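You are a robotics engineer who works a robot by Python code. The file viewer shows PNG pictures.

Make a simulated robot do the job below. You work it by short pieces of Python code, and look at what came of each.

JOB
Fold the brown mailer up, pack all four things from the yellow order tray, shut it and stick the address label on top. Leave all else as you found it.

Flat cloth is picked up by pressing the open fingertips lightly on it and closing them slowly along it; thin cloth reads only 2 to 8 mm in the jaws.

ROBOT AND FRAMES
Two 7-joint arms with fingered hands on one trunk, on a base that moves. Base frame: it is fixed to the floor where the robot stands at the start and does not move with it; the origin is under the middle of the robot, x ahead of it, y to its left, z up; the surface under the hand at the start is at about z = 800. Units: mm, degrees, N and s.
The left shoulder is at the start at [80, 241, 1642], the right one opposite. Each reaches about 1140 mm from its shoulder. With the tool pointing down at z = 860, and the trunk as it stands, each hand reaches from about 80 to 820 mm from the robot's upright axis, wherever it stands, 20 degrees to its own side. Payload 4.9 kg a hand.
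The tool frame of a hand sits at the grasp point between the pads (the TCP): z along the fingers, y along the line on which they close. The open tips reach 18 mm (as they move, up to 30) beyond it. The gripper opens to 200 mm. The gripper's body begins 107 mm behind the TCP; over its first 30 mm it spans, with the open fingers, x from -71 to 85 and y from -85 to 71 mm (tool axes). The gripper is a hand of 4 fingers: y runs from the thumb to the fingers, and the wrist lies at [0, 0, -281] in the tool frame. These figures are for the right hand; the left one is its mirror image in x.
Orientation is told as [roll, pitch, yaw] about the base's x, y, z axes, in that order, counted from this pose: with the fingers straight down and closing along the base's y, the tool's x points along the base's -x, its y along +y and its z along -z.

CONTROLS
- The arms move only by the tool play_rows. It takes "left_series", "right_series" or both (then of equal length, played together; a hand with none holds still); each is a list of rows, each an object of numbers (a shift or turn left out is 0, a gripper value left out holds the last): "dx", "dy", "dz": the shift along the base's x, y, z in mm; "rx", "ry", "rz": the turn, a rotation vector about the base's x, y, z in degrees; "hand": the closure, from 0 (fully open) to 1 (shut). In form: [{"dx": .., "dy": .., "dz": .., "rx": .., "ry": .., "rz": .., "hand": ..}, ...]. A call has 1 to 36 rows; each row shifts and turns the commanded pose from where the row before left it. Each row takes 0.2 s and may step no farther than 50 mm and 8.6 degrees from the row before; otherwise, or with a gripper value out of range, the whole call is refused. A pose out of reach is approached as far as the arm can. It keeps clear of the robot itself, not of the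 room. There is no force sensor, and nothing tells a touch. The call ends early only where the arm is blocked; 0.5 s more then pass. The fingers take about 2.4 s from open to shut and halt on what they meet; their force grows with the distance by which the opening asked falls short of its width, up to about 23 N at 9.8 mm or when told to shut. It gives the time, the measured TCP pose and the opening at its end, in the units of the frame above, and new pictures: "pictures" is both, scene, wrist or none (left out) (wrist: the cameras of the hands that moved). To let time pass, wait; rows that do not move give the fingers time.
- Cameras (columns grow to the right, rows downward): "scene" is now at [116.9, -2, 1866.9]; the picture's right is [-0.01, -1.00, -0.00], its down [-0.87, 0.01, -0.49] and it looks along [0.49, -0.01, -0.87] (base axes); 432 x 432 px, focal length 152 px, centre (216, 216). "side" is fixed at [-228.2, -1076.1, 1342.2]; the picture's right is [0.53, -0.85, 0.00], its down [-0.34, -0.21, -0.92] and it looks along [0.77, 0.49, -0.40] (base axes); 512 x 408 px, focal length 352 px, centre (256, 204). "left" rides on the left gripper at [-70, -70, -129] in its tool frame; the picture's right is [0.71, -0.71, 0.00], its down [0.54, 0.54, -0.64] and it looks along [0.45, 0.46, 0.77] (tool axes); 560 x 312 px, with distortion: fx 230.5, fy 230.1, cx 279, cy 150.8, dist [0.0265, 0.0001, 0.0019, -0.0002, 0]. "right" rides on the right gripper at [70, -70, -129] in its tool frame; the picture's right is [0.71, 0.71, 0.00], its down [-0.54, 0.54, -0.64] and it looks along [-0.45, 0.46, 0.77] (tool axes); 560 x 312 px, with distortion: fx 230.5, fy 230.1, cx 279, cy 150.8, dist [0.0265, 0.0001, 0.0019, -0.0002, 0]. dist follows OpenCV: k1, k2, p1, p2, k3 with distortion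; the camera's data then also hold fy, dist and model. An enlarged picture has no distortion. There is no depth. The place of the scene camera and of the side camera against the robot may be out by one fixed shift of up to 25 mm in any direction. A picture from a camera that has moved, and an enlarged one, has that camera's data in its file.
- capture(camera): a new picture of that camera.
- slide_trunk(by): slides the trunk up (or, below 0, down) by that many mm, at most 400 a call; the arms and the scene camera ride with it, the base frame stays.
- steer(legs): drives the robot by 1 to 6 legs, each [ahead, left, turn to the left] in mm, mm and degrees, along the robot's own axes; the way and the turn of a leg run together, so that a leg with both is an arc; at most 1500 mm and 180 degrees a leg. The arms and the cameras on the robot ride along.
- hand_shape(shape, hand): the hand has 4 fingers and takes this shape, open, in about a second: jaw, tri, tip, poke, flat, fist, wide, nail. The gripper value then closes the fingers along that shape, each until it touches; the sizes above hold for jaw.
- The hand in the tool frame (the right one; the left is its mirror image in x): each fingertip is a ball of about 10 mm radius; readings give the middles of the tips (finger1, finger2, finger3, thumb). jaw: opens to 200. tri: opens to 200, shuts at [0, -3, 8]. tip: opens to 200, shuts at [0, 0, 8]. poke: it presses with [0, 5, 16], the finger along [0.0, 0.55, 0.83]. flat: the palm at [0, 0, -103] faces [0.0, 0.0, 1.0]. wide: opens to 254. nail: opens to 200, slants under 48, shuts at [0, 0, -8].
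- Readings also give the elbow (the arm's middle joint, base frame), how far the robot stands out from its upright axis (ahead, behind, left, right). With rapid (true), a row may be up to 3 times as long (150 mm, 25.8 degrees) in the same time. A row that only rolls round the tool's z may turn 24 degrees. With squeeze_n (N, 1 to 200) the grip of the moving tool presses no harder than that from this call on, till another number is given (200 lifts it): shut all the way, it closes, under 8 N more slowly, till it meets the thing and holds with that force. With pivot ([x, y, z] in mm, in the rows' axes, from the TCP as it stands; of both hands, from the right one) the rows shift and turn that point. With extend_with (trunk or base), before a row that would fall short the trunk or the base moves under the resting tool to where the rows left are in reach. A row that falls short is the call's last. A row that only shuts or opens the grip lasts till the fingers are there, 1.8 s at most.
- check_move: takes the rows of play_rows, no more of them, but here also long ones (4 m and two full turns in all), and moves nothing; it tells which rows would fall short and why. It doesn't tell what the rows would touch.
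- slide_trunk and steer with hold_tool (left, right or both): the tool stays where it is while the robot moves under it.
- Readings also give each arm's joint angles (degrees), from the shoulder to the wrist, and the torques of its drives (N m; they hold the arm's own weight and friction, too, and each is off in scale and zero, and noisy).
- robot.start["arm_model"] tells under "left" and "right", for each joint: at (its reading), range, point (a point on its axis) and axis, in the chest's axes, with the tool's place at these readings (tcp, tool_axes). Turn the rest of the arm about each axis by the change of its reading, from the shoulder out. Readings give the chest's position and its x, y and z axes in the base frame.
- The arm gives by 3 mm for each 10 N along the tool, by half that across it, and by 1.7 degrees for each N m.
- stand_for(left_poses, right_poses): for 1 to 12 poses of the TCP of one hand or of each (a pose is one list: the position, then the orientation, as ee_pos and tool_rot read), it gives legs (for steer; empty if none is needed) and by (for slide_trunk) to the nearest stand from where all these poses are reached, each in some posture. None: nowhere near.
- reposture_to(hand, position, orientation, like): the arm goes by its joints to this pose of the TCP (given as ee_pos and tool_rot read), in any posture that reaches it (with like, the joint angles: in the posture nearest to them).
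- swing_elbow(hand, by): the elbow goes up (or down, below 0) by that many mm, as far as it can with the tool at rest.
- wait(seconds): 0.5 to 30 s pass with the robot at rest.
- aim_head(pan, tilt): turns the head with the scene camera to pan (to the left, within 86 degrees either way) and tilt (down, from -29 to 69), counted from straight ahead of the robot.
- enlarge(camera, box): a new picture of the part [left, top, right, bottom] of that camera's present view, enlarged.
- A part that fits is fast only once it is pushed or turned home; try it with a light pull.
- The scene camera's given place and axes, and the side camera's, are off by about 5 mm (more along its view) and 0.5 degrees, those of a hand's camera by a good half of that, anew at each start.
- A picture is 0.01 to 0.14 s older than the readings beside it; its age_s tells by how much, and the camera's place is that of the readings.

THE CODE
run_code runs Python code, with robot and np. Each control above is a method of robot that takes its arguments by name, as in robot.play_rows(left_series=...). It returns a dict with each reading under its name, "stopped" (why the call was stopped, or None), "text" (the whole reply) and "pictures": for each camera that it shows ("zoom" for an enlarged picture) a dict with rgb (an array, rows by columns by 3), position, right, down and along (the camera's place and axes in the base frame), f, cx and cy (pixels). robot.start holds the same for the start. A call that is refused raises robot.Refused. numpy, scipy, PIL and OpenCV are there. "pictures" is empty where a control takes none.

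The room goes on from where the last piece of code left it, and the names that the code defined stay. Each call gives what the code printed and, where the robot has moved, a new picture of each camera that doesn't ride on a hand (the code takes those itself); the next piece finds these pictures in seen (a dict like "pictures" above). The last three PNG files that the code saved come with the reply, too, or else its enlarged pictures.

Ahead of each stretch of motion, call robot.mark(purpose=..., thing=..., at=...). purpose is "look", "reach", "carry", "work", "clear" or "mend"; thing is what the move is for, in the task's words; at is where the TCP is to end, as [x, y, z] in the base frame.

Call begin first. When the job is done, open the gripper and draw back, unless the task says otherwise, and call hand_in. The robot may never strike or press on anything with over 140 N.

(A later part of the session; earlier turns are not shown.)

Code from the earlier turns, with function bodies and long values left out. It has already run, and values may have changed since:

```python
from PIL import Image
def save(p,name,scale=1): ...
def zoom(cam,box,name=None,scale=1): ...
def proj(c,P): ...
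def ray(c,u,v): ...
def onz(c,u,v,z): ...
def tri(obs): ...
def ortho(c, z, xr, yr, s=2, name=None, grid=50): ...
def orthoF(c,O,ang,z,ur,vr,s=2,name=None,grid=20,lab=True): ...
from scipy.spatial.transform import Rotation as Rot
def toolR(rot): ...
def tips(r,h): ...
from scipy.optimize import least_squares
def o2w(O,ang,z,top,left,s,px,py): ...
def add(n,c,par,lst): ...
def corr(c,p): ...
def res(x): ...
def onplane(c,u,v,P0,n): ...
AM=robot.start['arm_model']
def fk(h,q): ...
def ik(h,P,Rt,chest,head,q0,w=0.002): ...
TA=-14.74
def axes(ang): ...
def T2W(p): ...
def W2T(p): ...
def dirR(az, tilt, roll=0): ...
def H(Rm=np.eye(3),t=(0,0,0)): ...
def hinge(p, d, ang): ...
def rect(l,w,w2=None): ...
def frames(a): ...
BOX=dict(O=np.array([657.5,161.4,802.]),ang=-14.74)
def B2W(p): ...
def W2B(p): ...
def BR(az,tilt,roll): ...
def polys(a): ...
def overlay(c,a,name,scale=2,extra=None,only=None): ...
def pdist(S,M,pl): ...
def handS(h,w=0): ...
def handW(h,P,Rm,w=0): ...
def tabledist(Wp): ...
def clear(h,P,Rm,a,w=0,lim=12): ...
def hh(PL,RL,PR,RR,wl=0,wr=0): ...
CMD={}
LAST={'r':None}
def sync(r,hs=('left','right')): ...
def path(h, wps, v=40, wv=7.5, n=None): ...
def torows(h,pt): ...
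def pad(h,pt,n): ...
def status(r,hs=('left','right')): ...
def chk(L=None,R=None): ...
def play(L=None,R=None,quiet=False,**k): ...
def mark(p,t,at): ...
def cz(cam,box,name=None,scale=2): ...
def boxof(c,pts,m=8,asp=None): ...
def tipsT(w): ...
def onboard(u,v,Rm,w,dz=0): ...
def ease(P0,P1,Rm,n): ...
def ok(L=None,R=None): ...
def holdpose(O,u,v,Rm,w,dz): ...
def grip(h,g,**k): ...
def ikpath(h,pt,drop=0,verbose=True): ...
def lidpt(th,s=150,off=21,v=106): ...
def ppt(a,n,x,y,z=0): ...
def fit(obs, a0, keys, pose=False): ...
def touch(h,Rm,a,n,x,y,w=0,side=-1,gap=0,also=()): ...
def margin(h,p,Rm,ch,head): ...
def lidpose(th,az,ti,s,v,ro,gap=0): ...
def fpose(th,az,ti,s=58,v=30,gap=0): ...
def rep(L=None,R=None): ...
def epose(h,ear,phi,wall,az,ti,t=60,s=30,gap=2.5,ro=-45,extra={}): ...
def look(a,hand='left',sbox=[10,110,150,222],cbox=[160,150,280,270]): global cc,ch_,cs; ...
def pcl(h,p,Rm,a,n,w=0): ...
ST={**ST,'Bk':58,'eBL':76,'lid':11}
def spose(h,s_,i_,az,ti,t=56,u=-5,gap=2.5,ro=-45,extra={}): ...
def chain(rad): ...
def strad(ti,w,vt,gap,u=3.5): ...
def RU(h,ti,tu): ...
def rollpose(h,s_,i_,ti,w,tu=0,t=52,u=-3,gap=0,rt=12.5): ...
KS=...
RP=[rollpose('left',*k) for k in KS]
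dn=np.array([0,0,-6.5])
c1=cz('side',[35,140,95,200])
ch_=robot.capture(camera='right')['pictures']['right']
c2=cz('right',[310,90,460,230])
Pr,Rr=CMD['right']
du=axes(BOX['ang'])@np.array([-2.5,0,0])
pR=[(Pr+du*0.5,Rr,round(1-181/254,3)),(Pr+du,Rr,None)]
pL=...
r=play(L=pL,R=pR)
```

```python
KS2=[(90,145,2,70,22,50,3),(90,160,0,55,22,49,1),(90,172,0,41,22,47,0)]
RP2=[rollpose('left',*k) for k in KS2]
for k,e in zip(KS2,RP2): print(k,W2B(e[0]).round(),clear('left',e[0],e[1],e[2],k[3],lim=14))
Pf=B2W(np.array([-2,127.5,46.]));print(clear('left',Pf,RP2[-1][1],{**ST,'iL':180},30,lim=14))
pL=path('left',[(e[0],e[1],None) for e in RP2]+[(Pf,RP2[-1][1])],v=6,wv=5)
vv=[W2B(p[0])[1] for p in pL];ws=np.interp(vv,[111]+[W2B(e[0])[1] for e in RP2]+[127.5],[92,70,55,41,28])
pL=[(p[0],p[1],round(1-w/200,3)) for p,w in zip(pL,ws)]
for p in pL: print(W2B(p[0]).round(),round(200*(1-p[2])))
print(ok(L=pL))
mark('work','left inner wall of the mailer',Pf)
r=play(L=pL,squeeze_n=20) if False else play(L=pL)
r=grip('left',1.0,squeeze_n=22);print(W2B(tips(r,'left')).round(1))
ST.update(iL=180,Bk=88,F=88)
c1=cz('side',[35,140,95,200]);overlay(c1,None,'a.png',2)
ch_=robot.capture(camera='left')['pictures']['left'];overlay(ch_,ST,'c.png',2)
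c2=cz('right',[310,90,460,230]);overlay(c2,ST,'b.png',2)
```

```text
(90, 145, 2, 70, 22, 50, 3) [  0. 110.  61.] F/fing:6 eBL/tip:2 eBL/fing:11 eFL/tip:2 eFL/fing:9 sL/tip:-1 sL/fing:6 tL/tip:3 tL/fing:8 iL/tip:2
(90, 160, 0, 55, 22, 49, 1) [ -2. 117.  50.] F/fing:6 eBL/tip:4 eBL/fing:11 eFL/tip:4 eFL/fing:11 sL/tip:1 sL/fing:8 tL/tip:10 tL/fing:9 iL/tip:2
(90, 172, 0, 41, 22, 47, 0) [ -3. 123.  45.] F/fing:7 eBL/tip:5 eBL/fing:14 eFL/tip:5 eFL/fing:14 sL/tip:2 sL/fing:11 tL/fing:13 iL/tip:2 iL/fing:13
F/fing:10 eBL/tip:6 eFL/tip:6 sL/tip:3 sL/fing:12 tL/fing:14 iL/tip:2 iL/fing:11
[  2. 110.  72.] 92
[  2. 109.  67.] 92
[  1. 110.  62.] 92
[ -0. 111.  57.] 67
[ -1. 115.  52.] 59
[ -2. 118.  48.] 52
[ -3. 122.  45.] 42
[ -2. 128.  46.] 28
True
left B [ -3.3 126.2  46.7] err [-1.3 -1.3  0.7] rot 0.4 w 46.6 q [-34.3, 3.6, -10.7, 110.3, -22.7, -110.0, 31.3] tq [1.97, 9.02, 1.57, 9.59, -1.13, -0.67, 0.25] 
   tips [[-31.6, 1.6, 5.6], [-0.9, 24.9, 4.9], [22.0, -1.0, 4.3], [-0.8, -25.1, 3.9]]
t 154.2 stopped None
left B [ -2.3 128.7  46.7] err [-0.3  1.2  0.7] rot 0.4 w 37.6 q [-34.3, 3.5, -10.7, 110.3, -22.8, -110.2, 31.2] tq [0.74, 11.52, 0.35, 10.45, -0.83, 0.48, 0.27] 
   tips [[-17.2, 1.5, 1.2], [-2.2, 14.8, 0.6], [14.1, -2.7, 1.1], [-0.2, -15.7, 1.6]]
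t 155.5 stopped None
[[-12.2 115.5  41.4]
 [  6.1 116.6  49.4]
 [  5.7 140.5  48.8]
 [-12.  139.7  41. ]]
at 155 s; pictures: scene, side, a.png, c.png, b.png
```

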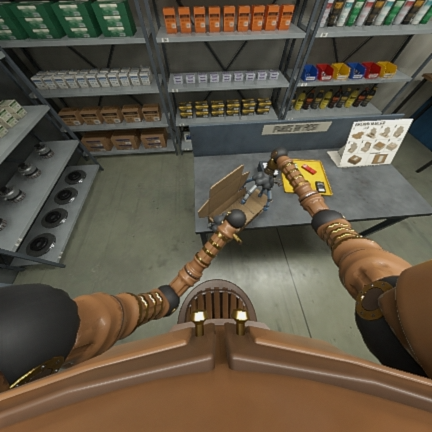

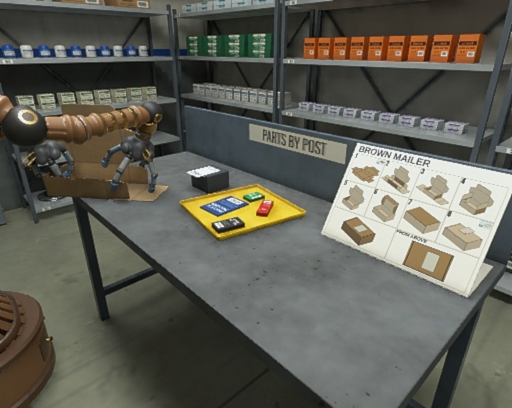

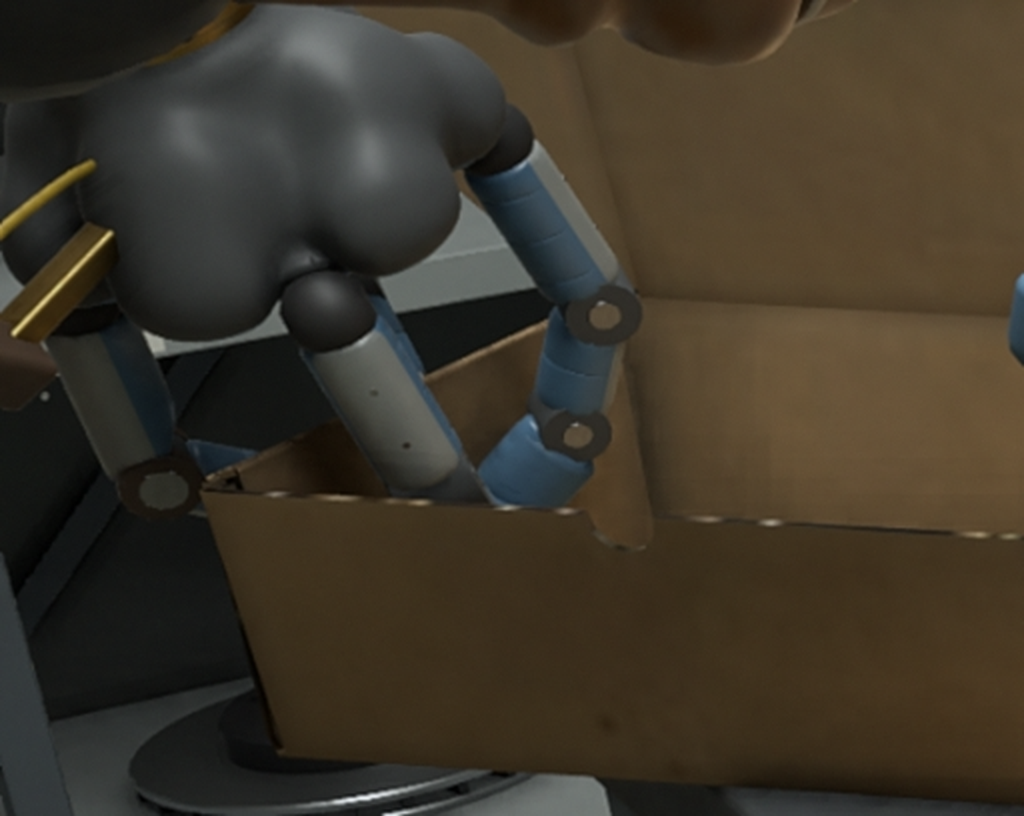

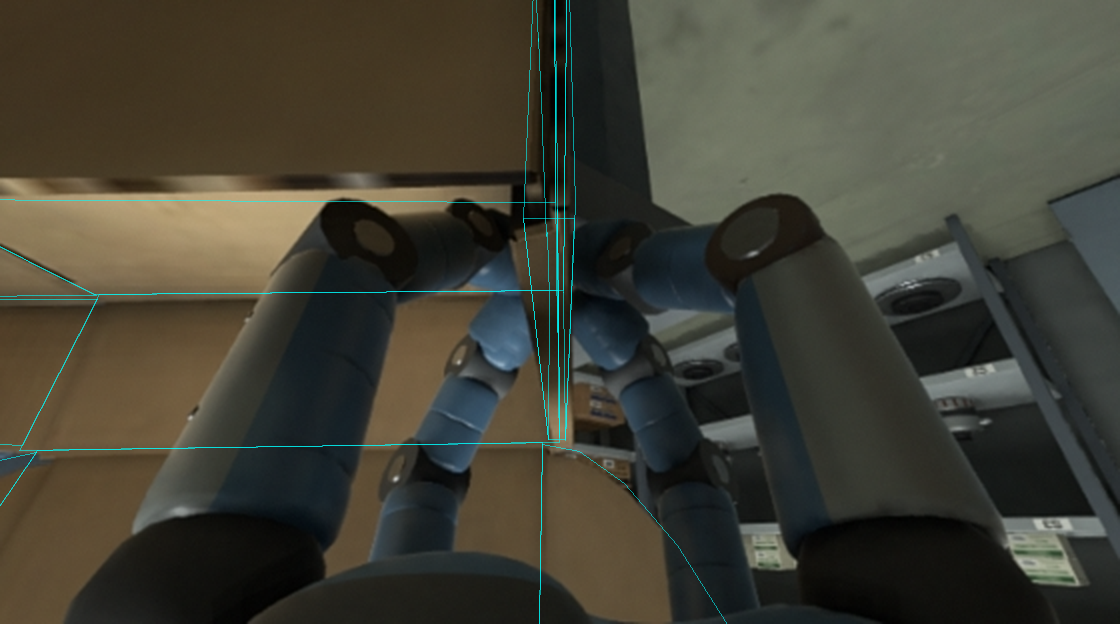

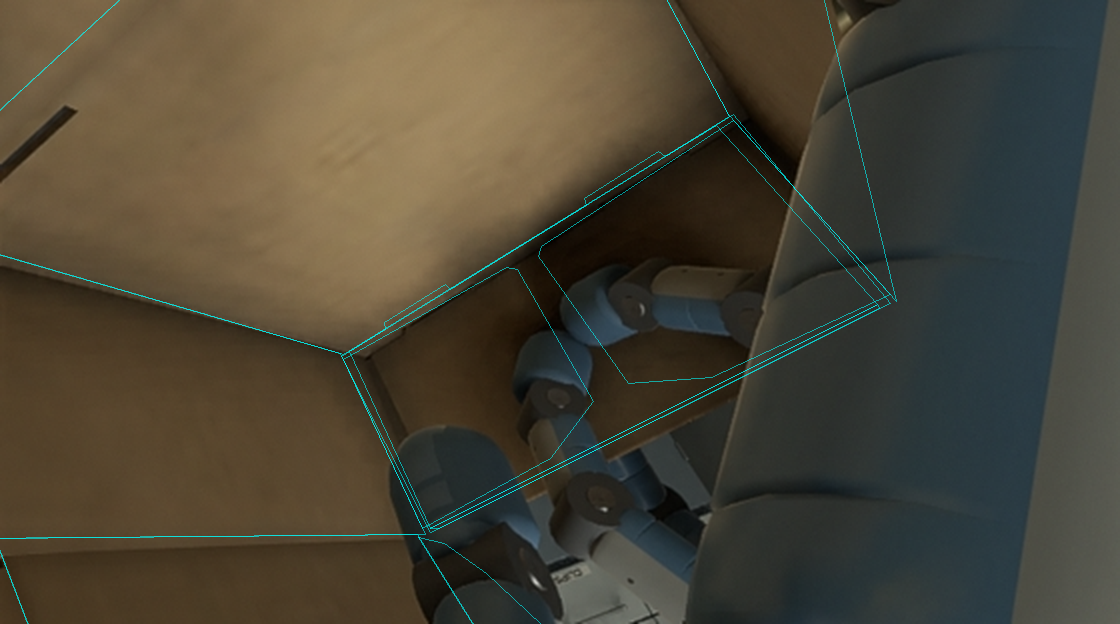

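```python
print(r['text'])
def bright(c,name,g=0.55,scale=2):
    x=np.asarray(c['rgb']).astype(float)/255;x=(x/np.percentile(x,99.5)).clip(0,1)**g
    im=Image.fromarray((x*255).astype(np.uint8));im.resize((int(im.width*scale),int(im.height*scale)),Image.LANCZOS).save(name)
c2=cz('right',[330,105,425,185]);bright(c2,'b.png')
c3=cz('left',[230,60,330,160]);bright(c3,'c.png')
```

```text
t: 155.5
left_ee_pos: [515.5, 330.7, 848.7]
left_tool_rot: [15.8, 15.6, -111.6]
left_gripper_width: 37.6
left_shape: jaw
left_fingertips: [[-17.2, 1.5, 1.2], [-2.2, 14.8, 0.6], [14.1, -2.7, 1.1], [-0.2, -15.7, 1.6]]
left_joint angles: [-34.3, 3.5, -10.7, 110.3, -22.8, -110.2, 31.2]
left_joint torques: [0.74, 11.52, 0.35, 10.45, -0.83, 0.48, 0.27]
left_elbow: [243.3, 648.1, 980.6]
right_ee_pos: [633.8, 56.3, 868.4]
right_tool_rot: [27.0, 0.1, 21.7]
right_gripper_width: 182.2
right_shape: wide
right_fingertips: [[101.7, -0.7, 8.4], [0.0, 99.7, 7.6], [-100.8, 0.4, 8.8], [0.6, -100.9, 7.8]]
right_joint angles: [38.5, 46.6, -62.0, 67.2, 65.0, -103.2, -110.7]
right_joint torques: [-0.4, 27.87, 4.63, 7.62, 0.42, 0.25, -0.05]
right_elbow: [268.1, -14.6, 1129.7]
left joints allow a turn about the tool's z of: [200.0, -140.0]
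trunk travel left (down, up): [-443.0, 397.0]
robot x, y, heading: [57.2, 507.1, -18.8]
stands out: [833.0, 300.0, 348.0, 512.0]
chest position: [57.9, 500.7, 1425.6]
chest axes: [[0.9475, -0.3199, -0.0031], [0.3199, 0.9475, 0.0011], [0.0025, -0.0021, 1.0]]
head pan, tilt: [-0.7, 60.2]
at 155 s; pictures: b.png, c.png
```

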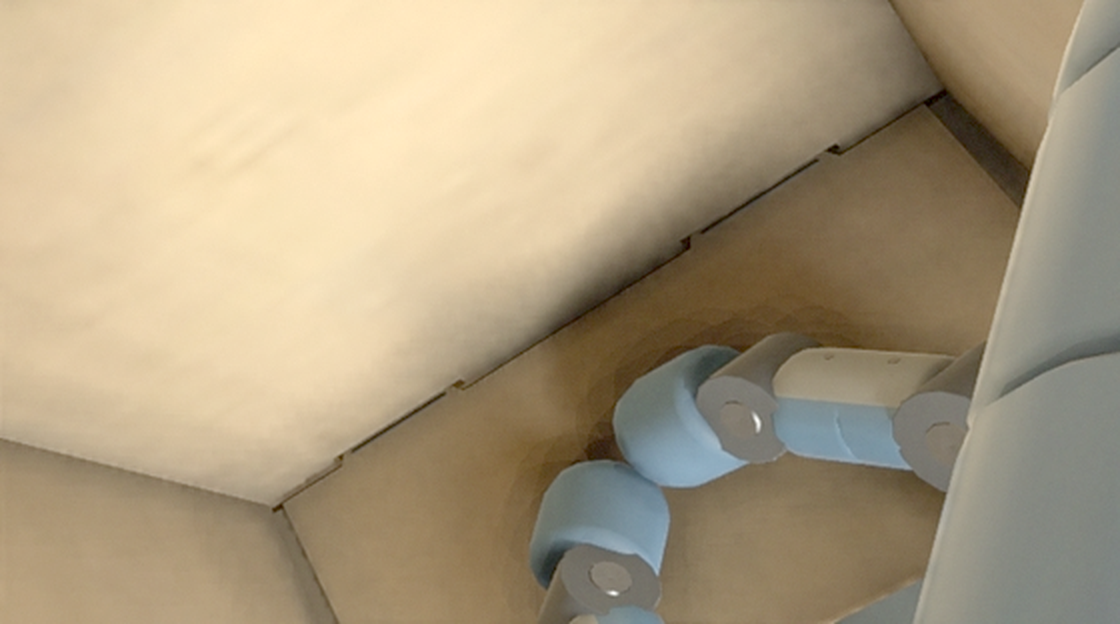

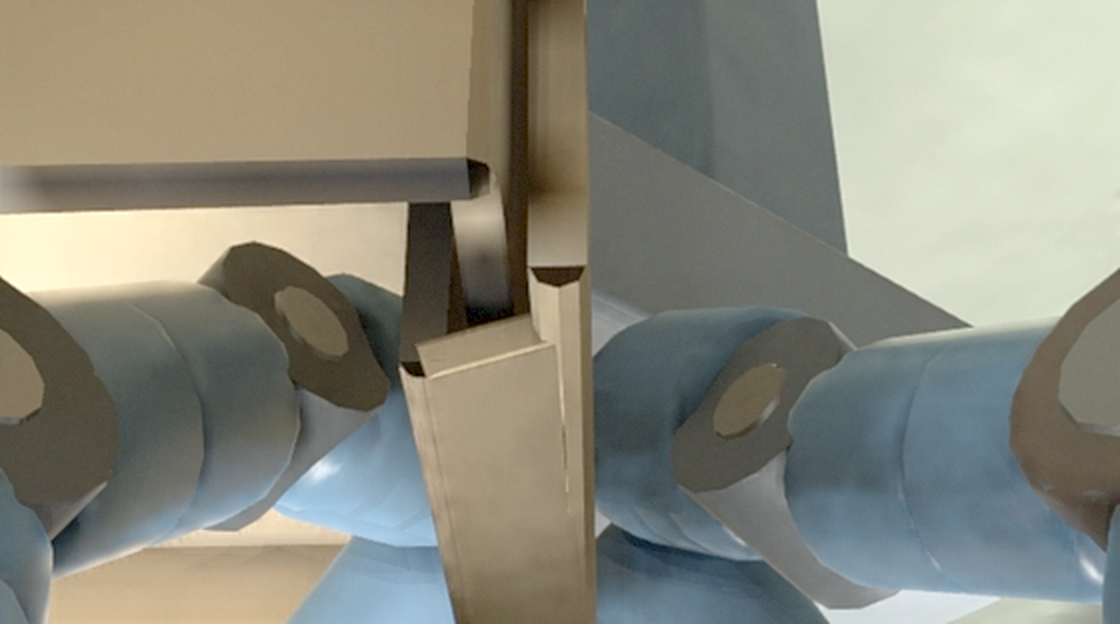

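```python
ST.update(F=89,Bk=88,lid=7,eFL=90,eBL=90)
def RUr(ti,tu,ro=0):
    A=axes(BOX['ang']);return A@Rot.from_rotvec([0,-np.radians(tu),0]).as_matrix()@A.T@BR(90,ti,ro)
def earang(P,Rm,w,ear,a,lo=0):
    S=handW('right',P,Rm,w);Q=W2B(S[:,:3])
    for ph in np.arange(179,lo,-1.):
        if (pdist(Q,*frames({**a,ear:ph})[ear])-S[:,3]).min()<1.0: return ph+1
    return lo
def earpose(R_,v,z,ti,tu,u=0):
    Rm=RUr(ti,tu);return B2W(np.array([u,v,z]))-Rm[:,2]*8,Rm
for R_,v,z,ti,tu,u in[(80,-166,63,28,0,5),(60,-166,64,28,3,3),(40,-160,65,28,7,0),(32,-140,65,28,8,0),(31,-121,65,28,8,0),(37,-102,66,26,6,0),(48,-88,66,24,3,0),(56,-80,66,22,0,0),(60,-78,66,22,0,0),(60,-78,66,12,0,0),(64,-78,68,22,0,0)]:
    P,Rm=earpose(R_,v,z,ti,tu,u);w=2*R_-20
    a={**ST,'eFR':178,'eBR':178};S=handW('right',P,Rm,w);Q=W2B(S[:,:3])
    print(R_,v,z,ti,tu,'ears',earang(P,Rm,w,'eFR',ST),earang(P,Rm,w,'eBR',ST),{n:round(float((pdist(Q,*frames(a)[n])-S[:,3]).min())) for n in('F','Bk','lid','dR','base')},round(hh(*CMD['left'],P,Rm,20,w)))
```

```text
80 -166 63 28 0 ears 37.0 25.0 {'F': 29, 'Bk': 27, 'lid': 38, 'dR': 4, 'base': 62} 156
60 -166 64 28 3 ears 54.0 51.0 {'F': 37, 'Bk': 35, 'lid': 43, 'dR': 2, 'base': 60} 164
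40 -160 65 28 7 ears 69.0 70.0 {'F': 40, 'Bk': 46, 'lid': 50, 'dR': 2, 'base': 57} 164
32 -140 65 28 8 ears 91.0 91.0 {'F': 26, 'Bk': 38, 'lid': 35, 'dR': 6, 'base': 51} 149
31 -121 65 28 8 ears 110.0 110.0 {'F': 13, 'Bk': 31, 'lid': 19, 'dR': 6, 'base': 43} 131
37 -102 66 26 6 ears 136.0 130.0 {'F': 10, 'Bk': 26, 'lid': 2, 'dR': 0, 'base': 40} 106
48 -88 66 24 3 ears 156.0 150.0 {'F': 9, 'Bk': 17, 'lid': -9, 'dR': -4, 'base': 37} 86
56 -80 66 22 0 ears 165.0 163.0 {'F': 8, 'Bk': 10, 'lid': -13, 'dR': -1, 'base': 35} 74
60 -78 66 22 0 ears 169.0 168.0 {'F': 6, 'Bk': 8, 'lid': -13, 'dR': -1, 'base': 34} 70
60 -78 66 12 0 ears 169.0 168.0 {'F': 7, 'Bk': 8, 'lid': -14, 'dR': 8, 'base': 44} 59
64 -78 68 22 0 ears 172.0 171.0 {'F': 4, 'Bk': 6, 'lid': -14, 'dR': -1, 'base': 34} 69
at 155 s; pictures: none, as the robot has not moved
```

```python
ER=axes(BOX['ang'])@np.array([-0.5,1.2,4.5])
ks=[(100,-167,63,28,0,6),(80,-170,64,29,2,5),(60,-170,65,29,6,2),(38,-163,66,28,10,0)]
wp=[]
for R_,v,z,ti,tu,u in ks:
    P,Rm=earpose(R_,v,z,ti,tu,u);wp.append((P-ER,Rm));print(clear('right',P,Rm,{**ST,'eFR':100,'eBR':100},2*R_-20,lim=12))
N=18;pR=path('right',[wp[0]],n=1)+[]
c0=CMD['right'];CMD['right']=list(wp[0]);pR+=path('right',[(w[0],w[1],None,1e6) for w in wp[1:]],wv=1,n=N);CMD['right']=c0
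ws=np.r_[181,np.linspace(181,56,N+1)[1:]]
pR=[(p[0],p[1],None if i==0 else round(1-w/254,3)) for i,(p,w) in enumerate(zip(pR,ws))]
print(len(pR),ok(R=pR))
mark('work','right ears of the mailer',pR[-1][0])
r=play(R=pR);print(W2B(tips(r,'right')).round(1))
ST.update(eFR=68,eBR=68)
look(ST,'right',[10,90,190,234],[165,150,285,270])
```

```text
dR/fing:5 dR/palm:10 iR/tip:6 table/0:9
dR/fing:8
dR/fing:4
dR/fing:5
19 True
right B [  -2.4 -168.3   73.3] err [-1.7 -0.3  4.8] rot 0.7 w 53.1 q [45.6, 42.2, -61.9, 75.2, 65.9, -100.3, -115.3] tq [-2.72, 25.93, 5.5, 11.34, 2.29, 0.23, 0.02] 
   tips [[23.2, -1.3, 1.1], [0.0, 17.0, -0.7], [-18.8, -0.8, -1.3], [-0.3, -23.6, 1.7]]
t 159.8 stopped None
[[ -25.  -169.1   67.8]
 [  -4.  -153.6   81.7]
 [  16.  -169.4   77.3]
 [   0.2 -188.3   61. ]]
at 160 s; pictures: scene, side, a.png, b.png, c.png
```

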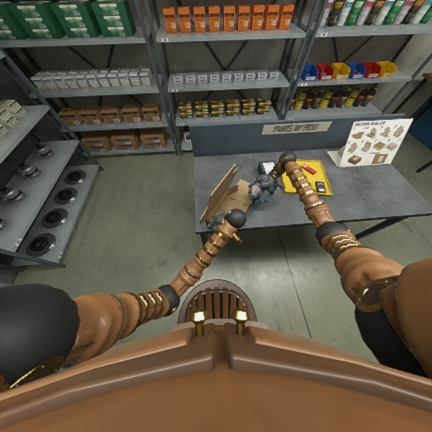

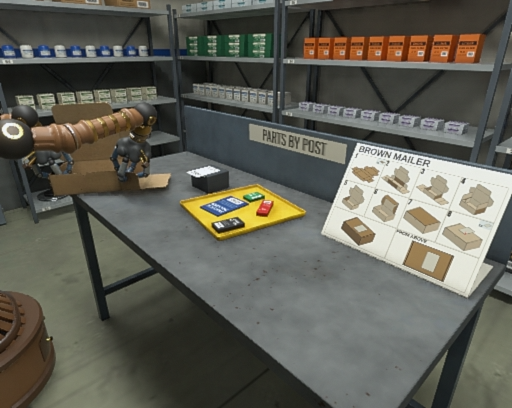

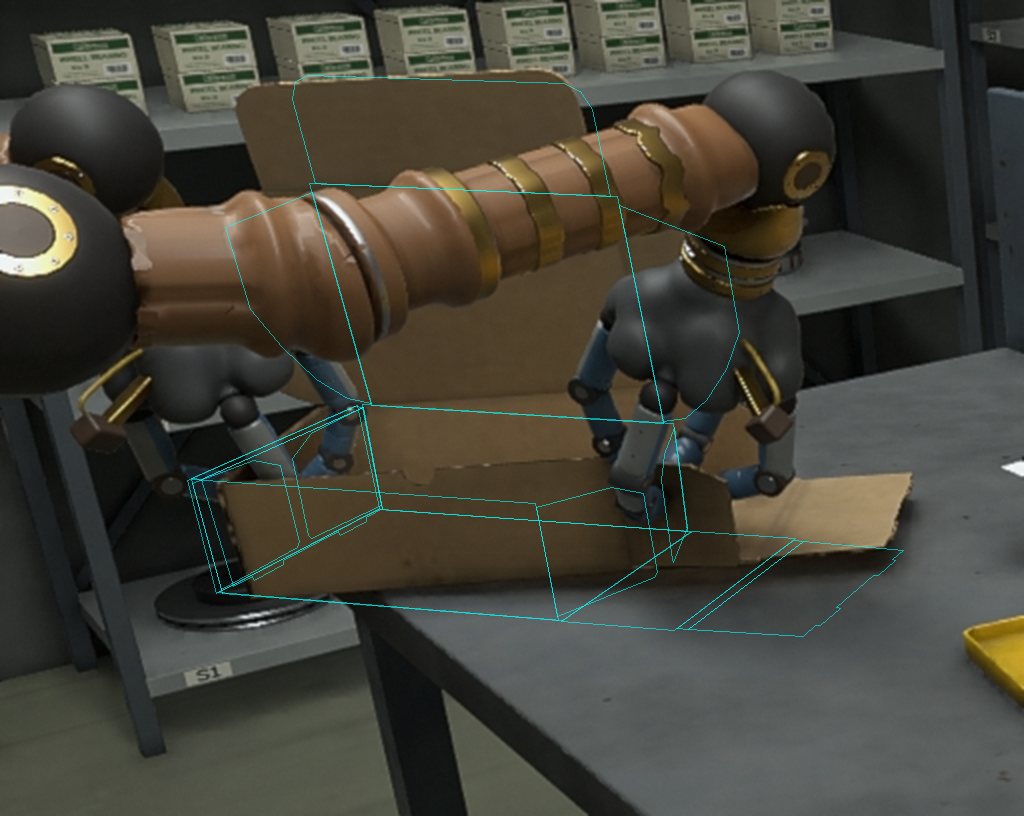

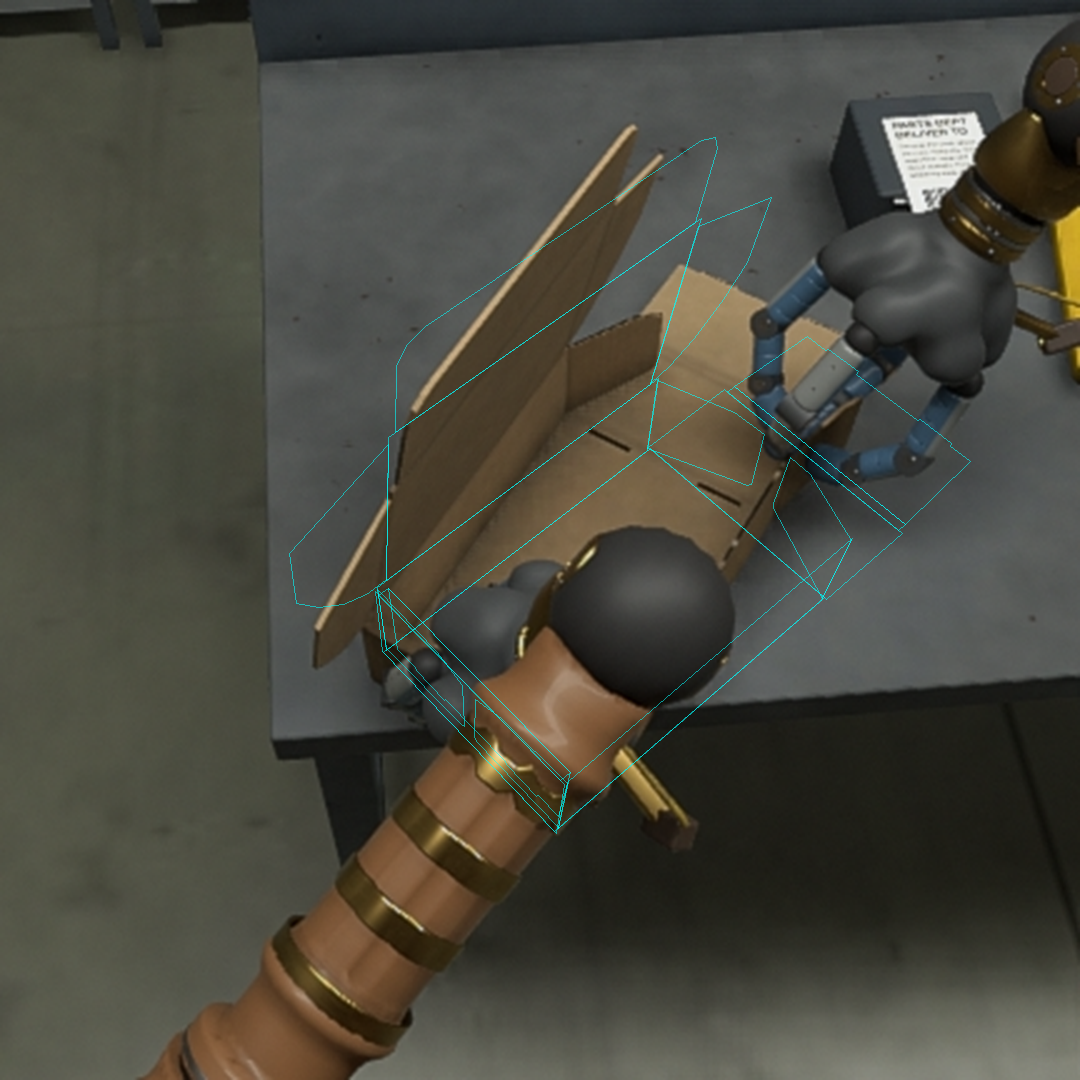

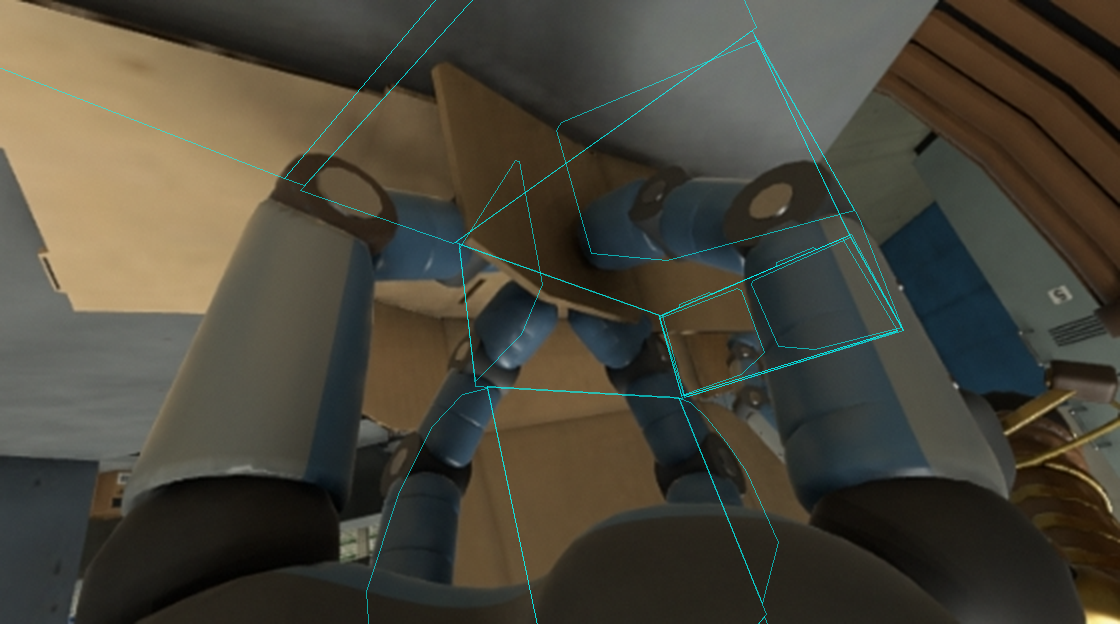

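```python
r=robot.wait(seconds=0.5);LAST['r']=r;status(r)
cs=cz('side',[30,120,190,220]);overlay(cs,None,'a.png',2.4)
cc=cz('scene',[190,160,280,250]);overlay(cc,None,'b.png',2.5)
ch_=robot.capture(camera='left')['pictures']['left'];overlay(ch_,None,'c.png',2)
```

```text
left B [ -2.5 127.6  47.2] err [-0.5  0.1  1.2] rot 0.7 w 31.6 q [-34.3, 3.7, -10.6, 110.3, -22.8, -110.8, 31.8] tq [0.36, 11.22, -0.45, 9.73, -0.08, 0.85, 0.12] 
   tips [[-18.8, 2.0, 2.9], [0.3, 14.0, 3.1], [13.3, -4.8, 1.3], [-0.4, -13.1, 1.4]]
right B [  -1.6 -167.1   73.4] err [-0.9  0.9  4.9] rot 0.6 w 48.8 q [45.5, 42.2, -61.8, 75.1, 66.0, -100.3, -115.2] tq [-1.99, 27.76, 5.93, 11.05, 1.84, 0.19, -0.08] 
   tips [[32.1, -1.5, 7.3], [0.7, 28.0, 6.2], [-28.7, 0.0, 5.3], [-0.2, -30.5, 6.3]]
t 160.4 stopped None
at 161 s; pictures: scene, side, a.png, b.png, c.png
```

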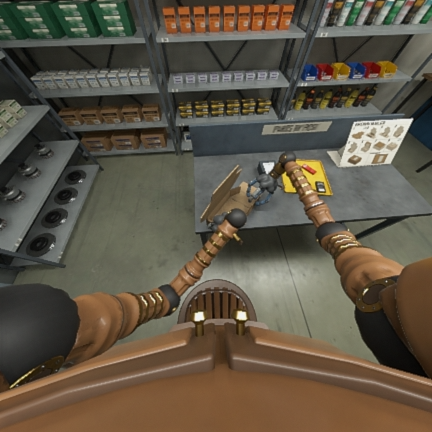

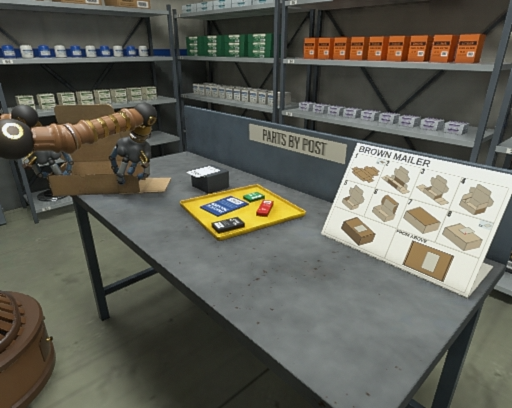

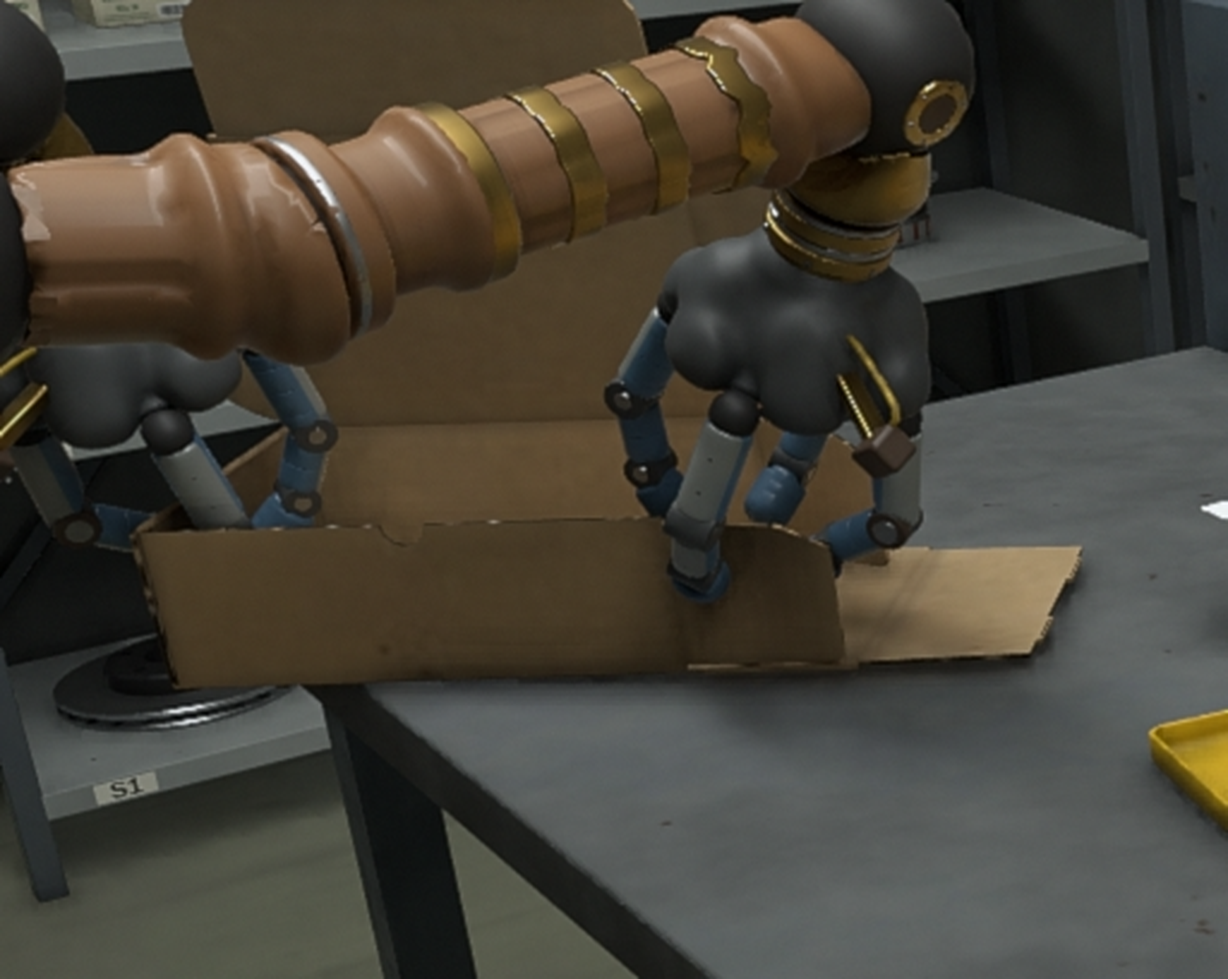

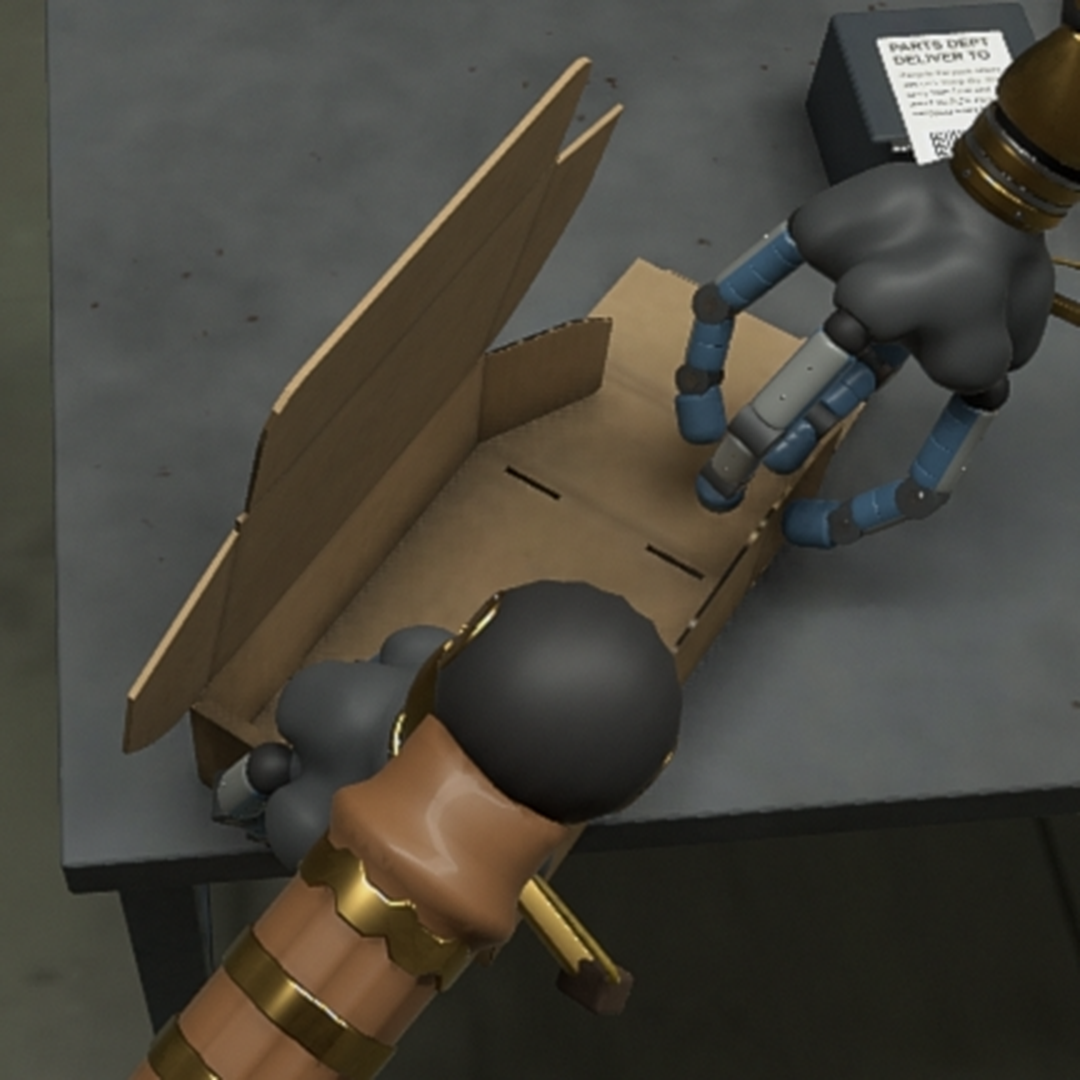

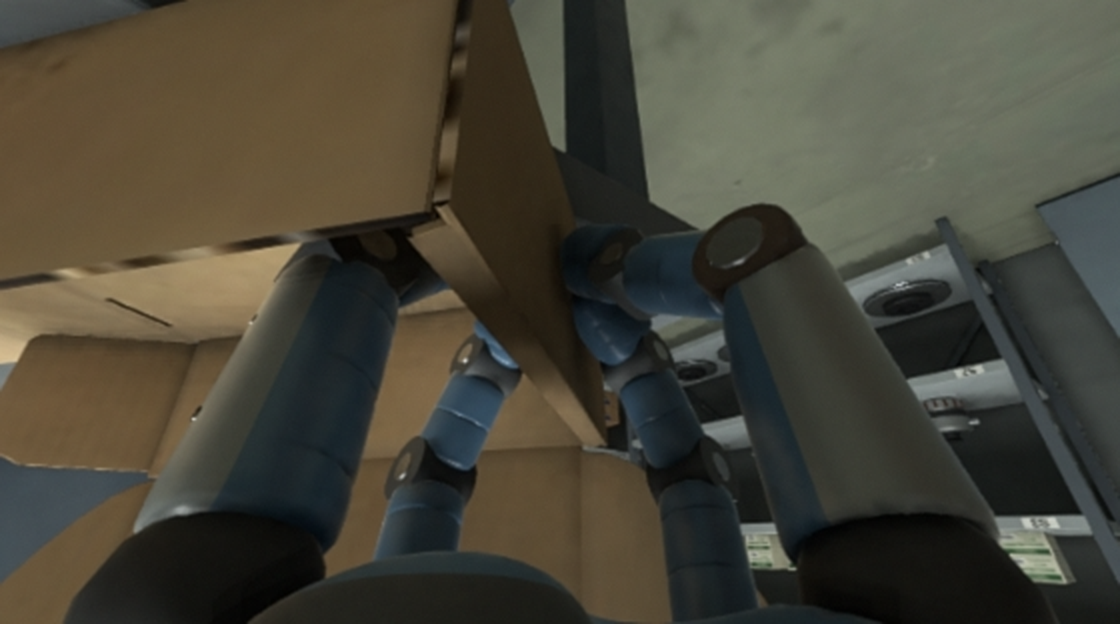

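```python
obs=[(cc,2.5,(507,469),'base',(64,-124.5,1.5)),(cc,2.5,(559,497),'base',(28,-124.5,1.5)),(cc,2.5,(647,547),'base',(-28,-124.5,1.5)),(cc,2.5,(703,577),'base',(-64,-124.5,1.5)),
(cc,2.5,(638,259),'iR',(80,81)),(cs,2.4,(1081,547),'iR',(80,81)),(cs,2.4,(1031,655),'iR',(80,-81)),(cc,2.5,(620,105),'dR',(74,136.5)),(cc,2.5,(131,698),'dL',(74,-136.5)),(cc,2.5,(193,708),'Bk',(83.5,128)),
(cc,2.5,(611,319),'eBR',(82,65)),(cs,2.4,(140,535),'F',(84,-128)),(cs,2.4,(177,688),'base',(-86.5,131)),(cs,2.4,(829,545),'eFR',(82,-65)),(cc,2.5,(485,352),'Bk',(83.5,-128)),(cc,2.5,(560,160),'dR',(0,163)),(cc,2.5,(236,532),'dL',(0,-163))]
BOX['O']=T2W((-72,35,802));BOX['O'][2]=802;BOX['ang']=TA+50
a=fit(obs,{**ST,'eFR':0,'eBR':28},['Bk','lid','F','eBR','eFR'],pose=True);ST.update(a)
print(W2B(tips(r,'right')).round(1),W2B(tips(r,'left')).round(1))
BOXold=dict(BOX)
BOX['O']=T2W((-116,-15,802));BOX['O'][2]=802;BOX['ang']=TA-13
poses={'left':[('pinch',B2W(np.array([-2,127.5,46.])),RU('left',0,22)),('top',B2W(np.array([10,127.5,105.])),RU('left',0,15)),('hold',B2W(np.array([-5,20,40.])),BR(-90,25,-135))],
'right':[('ear0',)+earpose(100,-178,50,20,0),('ear1',)+earpose(60,-78,64,20,0),('under',B2W(np.array([-35,-280,-62.])),BR(80,95,125))]+[('roll',)+rollpose('right',*k)[:2] for k in[(50,8,75,0,0),(90,35,46,70,6),(90,130,5,92,15)]]}
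for Tu,Tv,hd,cz_ in[(-725,-220,10,1426),(-760,-200,10,1426),(-700,-250,15,1426),(-740,-260,20,1426),(-700,-150,5,1426)]:
    ch=T2W((Tu,Tv,0));ch[2]=cz_
    print((Tu,Tv,hd),[(n,margin(h,P,Rm,ch,TA+hd)) for h in poses for n,P,Rm in poses[h]])
BOXnew=dict(BOX);BOX.update(BOXold)
```

```text
{'Bk': 90.4, 'lid': 9.5, 'F': 85.9, 'eBR': 26.2, 'eFR': 11.2} res [2.6 2.1 1.7 1.4 4.2 8.9 6.8 1.1 1.9 3.5 1.8 2.3 1.6 4.7 1.9 2.7 2.7] ('T', array([-84.1,  37.9, 802. ]), np.float64(49.96))
[[ -91.6 -147.2   60.9]
 [ -58.2 -128.7   80.8]
 [ -33.6 -160.3   73.7]
 [ -64.4 -180.3   53.8]] [[ -6.8 118.4  40. ]
 [ 14.3 118.6  48. ]
 [ 15.1 141.5  48.3]
 [  0.2 141.1  42.4]]
(-725, -220, 10) [('pinch', 31), ('top', 22), ('hold', 9), ('ear0', 13), ('ear1', 26), ('under', -87), ('roll', -44), ('roll', 26), ('roll', 28)]
(-760, -200, 10) [('pinch', 35), ('top', 17), ('hold', 13), ('ear0', 28), ('ear1', -1), ('under', -87), ('roll', -45), ('roll', 9), ('roll', 18)]
(-700, -250, 15) [('pinch', 32), ('top', 22), ('hold', 7), ('ear0', 12), ('ear1', 23), ('under', -87), ('roll', -44), ('roll', 24), ('roll', 19)]
(-740, -260, 20) [('pinch', 31), ('top', 22), ('hold', 17), ('ear0', 12), ('ear1', 24), ('under', -87), ('roll', -44), ('roll', 19), ('roll', 23)]
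(-700, -150, 5) [('pinch', 36), ('top', 21), ('hold', 40), ('ear0', 9), ('ear1', 13), ('under', -86), ('roll', -47), ('roll', 21), ('roll', 33)]
at 161 s; pictures: none, as the robot has not moved
```

```python
print(AM['right']['at'],AM['right']['axis'],AM['right']['range'],AM['right']['tool_axes'])
def bestq(h,p,Rm,ch,head,q0=None):
    rg=np.array(AM[h]['range']);C=axes(head);Pl=C.T@(p-ch);Rl=C.T@Rm;mid=rg.mean(1);half=(rg[:,1]-rg[:,0])/2
    def f(q):
        pp,Rq,_=fk(h,q);x=(q-mid)/half
        return np.r_[pp-Pl,np.degrees(Rot.from_matrix(Rq@Rl.T).as_rotvec())*3,0.5*x**5]
    best=None
    for j5 in(-60,60):
      for j7 in(-100,0,100):
        s=least_squares(f,np.array([0,10,0,90,j5,-80,j7],float),max_nfev=40);m=float((half-np.abs(s.x-mid)).min())-np.linalg.norm(s.fun[:6])
        if best is None or m>best[0]: best=(round(m),s.x.round())
    return best
BOX.update(BOXnew)
ch=T2W((-740,-240,0));ch[2]=1426
for ro in(125,35,-55,-145):
    Rm=BR(80,95,ro);P=B2W(np.array([-35,-280,-62.]));print(ro,'cam',W2B(P+Rm@np.array([74,-74,-138])).round(),bestq('right',P,Rm,ch,TA+15))
    Rm=BR(90,5,ro+10);P=B2W(np.array([0,-110,78.]));print('   end cam',W2B(P+Rm@np.array([74,-74,-138])).round(),bestq('right',P,Rm,ch,TA+15))
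print(bestq('right',*earpose(60,-78,64,20,0),ch,TA+15))
BOX.update(BOXold)
```

```text
[37.46, 17.5, -32.93, 95.58, 10.02, -110.0, -92.29] [[0.0034, -0.0005, -1.0], [-0.6082, -0.7937, -0.0016], [0.242, -0.1835, -0.9528], [-0.0995, -0.9815, 0.1637], [0.9371, -0.0371, 0.3472], [-0.0397, -0.9992, 0.0005], [0.0055, -0.0007, -1.0]] [[-107.0, 107.0], [-66.0, 124.0], [-147.0, 147.0], [2.0, 147.0], [-164.0, 164.0], [-115.0, 115.0], [-172.0, 172.0]] [[-1.0, -0.0003, -0.0055], [-0.0003, 1.0, -0.0007], [0.0055, -0.0007, -1.0]]
125 cam [  44. -434.  -74.] (46, array([-51., -20.,  47.,  65., -47.,  68., -89.]))
   end cam [ 105. -122.  215.] (24, array([-74.,  57.,  97., 101., -51., -91., 134.]))
35 cam [ -57. -406. -178.] (47, array([-49., -19.,  47.,  65., -49.,  68.,   2.]))
   end cam [   0. -226.  206.] (11, array([ -73.,   39.,   79.,  101.,  -35., -104., -121.]))
-55 cam [-162. -397.  -74.] (45, array([-54., -21.,  47.,  65., -44.,  67.,  90.]))
   end cam [-105. -122.  215.] (15, array([  35.,   39.,  -80.,  101.,   41., -100.,   36.]))
-145 cam [ -60. -424.   30.] (36, array([-15., -11.,  32.,  65., 111., -79.,   9.]))
   end cam [ -0. -18. 225.] (36, array([-71.,  70., 108., 101., -62., -78.,  36.]))
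(32, array([ -70.,   67.,  110.,  104.,  -43.,  -83., -106.]))
at 161 s; pictures: none, as the robot has not moved
```

```python
def RU(h,ti,tu):
    sg=1 if h=='left' else -1;A=axes(BOX['ang'])
    return A@Rot.from_rotvec([0,-np.radians(tu),0]).as_matrix()@A.T@BR(-90*sg,ti,-135 if h=='left' else -45)
BOX.update(BOXnew)
poses['right']=[('ear0',)+earpose(100,-178,50,20,0),('ear1',)+earpose(60,-78,64,20,0),('under',B2W(np.array([-35,-280,-62.])),BR(80,95,-55))]+[('roll',)+rollpose('right',*k)[:2] for k in[(50,8,75,0,0),(90,35,46,70,6),(90,130,5,92,15)]]
for Tu,Tv,hd,cz_ in[(-725,-220,10,1426),(-700,-200,10,1426),(-700,-250,15,1426),(-740,-260,20,1426),(-700,-150,5,1426),(-700,-200,10,1500)]:
    ch=T2W((Tu,Tv,0));ch[2]=cz_;print((Tu,Tv,hd,cz_))
    for h in poses:
        q=np.array([-20,10,0,100,10,-90,20.] if h=='left' else [20,20,-30,90,40,-100,-100.])
        for n,P,Rm in poses[h]:
            q,e=ik(h,P,Rm,ch,TA+hd,q);print('   ',n,q.round(),round(e,1),'elbow',fk(h,q)[2][3].round())
BOX.update(BOXold)
```

```text
(-725, -220, 10, 1426)
    pinch [ -1.   9.   3. 103.   9. -92. -68.] 0.0 elbow [ 189.  241. -434.]
    top [  -2.   17.    2.  102.    5. -105.  -66.] 0.0 elbow [ 247.  237. -414.]
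    hold [   5.   21.   -9.   84.   29. -112.  -56.] 0.0 elbow [ 277.  252. -400.]
    ear0 [  18.    4.  -30.  112.   19. -103.  -49.] 0.0 elbow [ 146. -242. -443.]
    ear1 [  9.  13. -33. 104.  21. -99. -36.] 0.0 elbow [ 215. -239. -426.]
    under [ 43.  -8. -11.  64.  93. -91. -79.] 0.0 elbow [  65. -219. -448.]
    roll [ 38. -10. -15. 105.  72. -92. -40.] 0.0 elbow [  53. -208. -447.]
    roll [ 26.  -4. -29. 119.  36. -88. -14.] 0.0 elbow [  93. -226. -448.]
    roll [   9.   12.  -43.  108.   -1. -105.   11.] 0.0 elbow [ 203. -231. -430.]
(-700, -200, 10, 1426)
    pinch [ -5.   6.   5. 107.   8. -93. -66.] 0.0 elbow [ 162.  238. -440.]
    top [  -6.   14.    4.  107.    5. -107.  -65.] 0.0 elbow [ 224.  230. -423.]
    hold [   9.   18.  -16.   89.   31. -112.  -52.] 0.0 elbow [ 253.  259. -411.]
    ear0 [  21.   -0.  -29.  116.   17. -105.  -52.] 0.0 elbow [ 115. -233. -447.]
    ear1 [  11.    9.  -34.  109.   19. -101.  -38.] 0.0 elbow [ 183. -239. -435.]
    under [ 48. -10. -10.  66.  90. -96. -78.] 0.0 elbow [  56. -207. -447.]
    roll [ 43. -13. -15. 107.  72. -97. -42.] 0.0 elbow [  40. -191. -445.]
    roll [ 31.  -8. -30. 122.  36. -91. -18.] 0.0 elbow [  64. -209. -447.]
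    roll [  13.    8.  -46.  113.   -4. -105.    9.] 0.0 elbow [ 169. -231. -439.]
(-700, -250, 15, 1426)
    pinch [ -2.  10.   2. 102.  10. -92. -71.] 0.0 elbow [ 192.  239. -433.]
    top [  -3.   17.    0.  102.    7. -106.  -68.] 0.0 elbow [ 249.  233. -413.]
    hold [   7.   22.  -15.   84.   31. -112.  -56.] 0.0 elbow [ 280.  257. -399.]
    ear0 [  20.   -1.  -30.  117.   16. -103.  -47.] 0.0 elbow [ 111. -231. -447.]
    ear1 [  11.   10.  -34.  108.   18. -100.  -33.] 0.0 elbow [ 187. -239. -434.]
    under [ 52. -14. -12.  69.  90. -93. -79.] 0.0 elbow [  39. -181. -443.]
    roll [ 47. -17. -18. 110.  70. -93. -42.] 0.0 elbow [  23. -166. -440.]
    roll [ 35. -10. -35. 123.  33. -88. -15.] 0.0 elbow [  55. -197. -446.]
    roll [  15.   10.  -49.  111.   -3. -106.   15.] 0.0 elbow [ 185. -237. -435.]
(-740, -260, 20, 1426)
    pinch [ -1.  17.  -7.  91.  11. -89. -69.] 0.0 elbow [ 249.  235. -413.]
    top [  -2.   25.   -8.   90.    9. -101.  -66.] 0.0 elbow [ 302.  227. -387.]
    hold [  -8.   30.   -2.   70.   25. -109.  -62.] 0.0 elbow [ 334.  205. -364.]
    ear0 [  23.    2.  -26.  114.   17. -103.  -47.] 0.0 elbow [ 131. -243. -445.]
    ear1 [ 14.  12. -30. 105.  19. -99. -35.] 0.0 elbow [ 202. -250. -430.]
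    under [ 51. -11. -10.  67.  93. -90. -79.] 0.0 elbow [  52. -199. -446.]
    roll [ 47. -13. -15. 107.  72. -91. -40.] 0.0 elbow [  40. -187. -444.]
    roll [ 35.  -6. -30. 121.  34. -87. -13.] 0.0 elbow [  78. -217. -448.]
    roll [  16.   11.  -44.  109.   -3. -105.   14.] 0.0 elbow [ 197. -246. -432.]
(-700, -150, 5, 1426)
    pinch [ -8.   2.   8. 111.   6. -92. -61.] 0.0 elbow [ 136.  239. -445.]
    top [  -8.   11.    7.  111.    3. -107.  -61.] 0.0 elbow [ 201.  229. -431.]
    hold [   7.   15.  -12.   94.   30. -112.  -48.] 0.0 elbow [ 229.  253. -421.]
    ear0 [  21.    1.  -29.  115.   19. -106.  -57.] 0.0 elbow [ 123. -237. -446.]
    ear1 [  12.    9.  -33.  109.   21. -102.  -43.] 0.0 elbow [ 183. -239. -435.]
    under [ 44.  -5.  -8.  62.  89. -99. -78.] 0.0 elbow [  79. -235. -449.]
    roll [  39.   -9.  -13.  103.   74. -100.  -42.] 0.0 elbow [  61. -216. -448.]
    roll [ 27.  -6. -26. 121.  40. -94. -20.] 0.0 elbow [  78. -221. -448.]
    roll [  11.    6.  -42.  114.   -4. -105.    2.] 0.0 elbow [ 157. -228. -441.]
(-700, -200, 10, 1500)
    pinch [ -7.   4.   7.  99.   8. -83. -68.] 0.0 elbow [ 147.  238. -443.]
    top [ -7.  11.   6. 100.   4. -97. -66.] 0.0 elbow [ 199.  230. -431.]
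    hold [ -10.   17.    9.   81.   21. -106.  -62.] 0.0 elbow [ 242.  219. -416.]
    ear0 [ 22.  -3. -29. 108.  16. -95. -57.] 0.0 elbow [  94. -226. -448.]
    ear1 [ 13.   6. -35. 101.  18. -92. -42.] 0.0 elbow [ 161. -236. -440.]
    under [ 40.   0.  -6.  41.  93. -94. -94.] 0.0 elbow [ 113. -265. -446.]
    roll [ 36. -11. -10.  96.  73. -92. -51.] 0.0 elbow [  41. -206. -446.]
    roll [ 26. -10. -25. 114.  37. -83. -25.] 0.0 elbow [  45. -206. -446.]
    roll [  9.   3. -40. 105.  -7. -95.   7.] 0.0 elbow [ 138. -223. -444.]
at 161 s; pictures: none, as the robot has not moved
```

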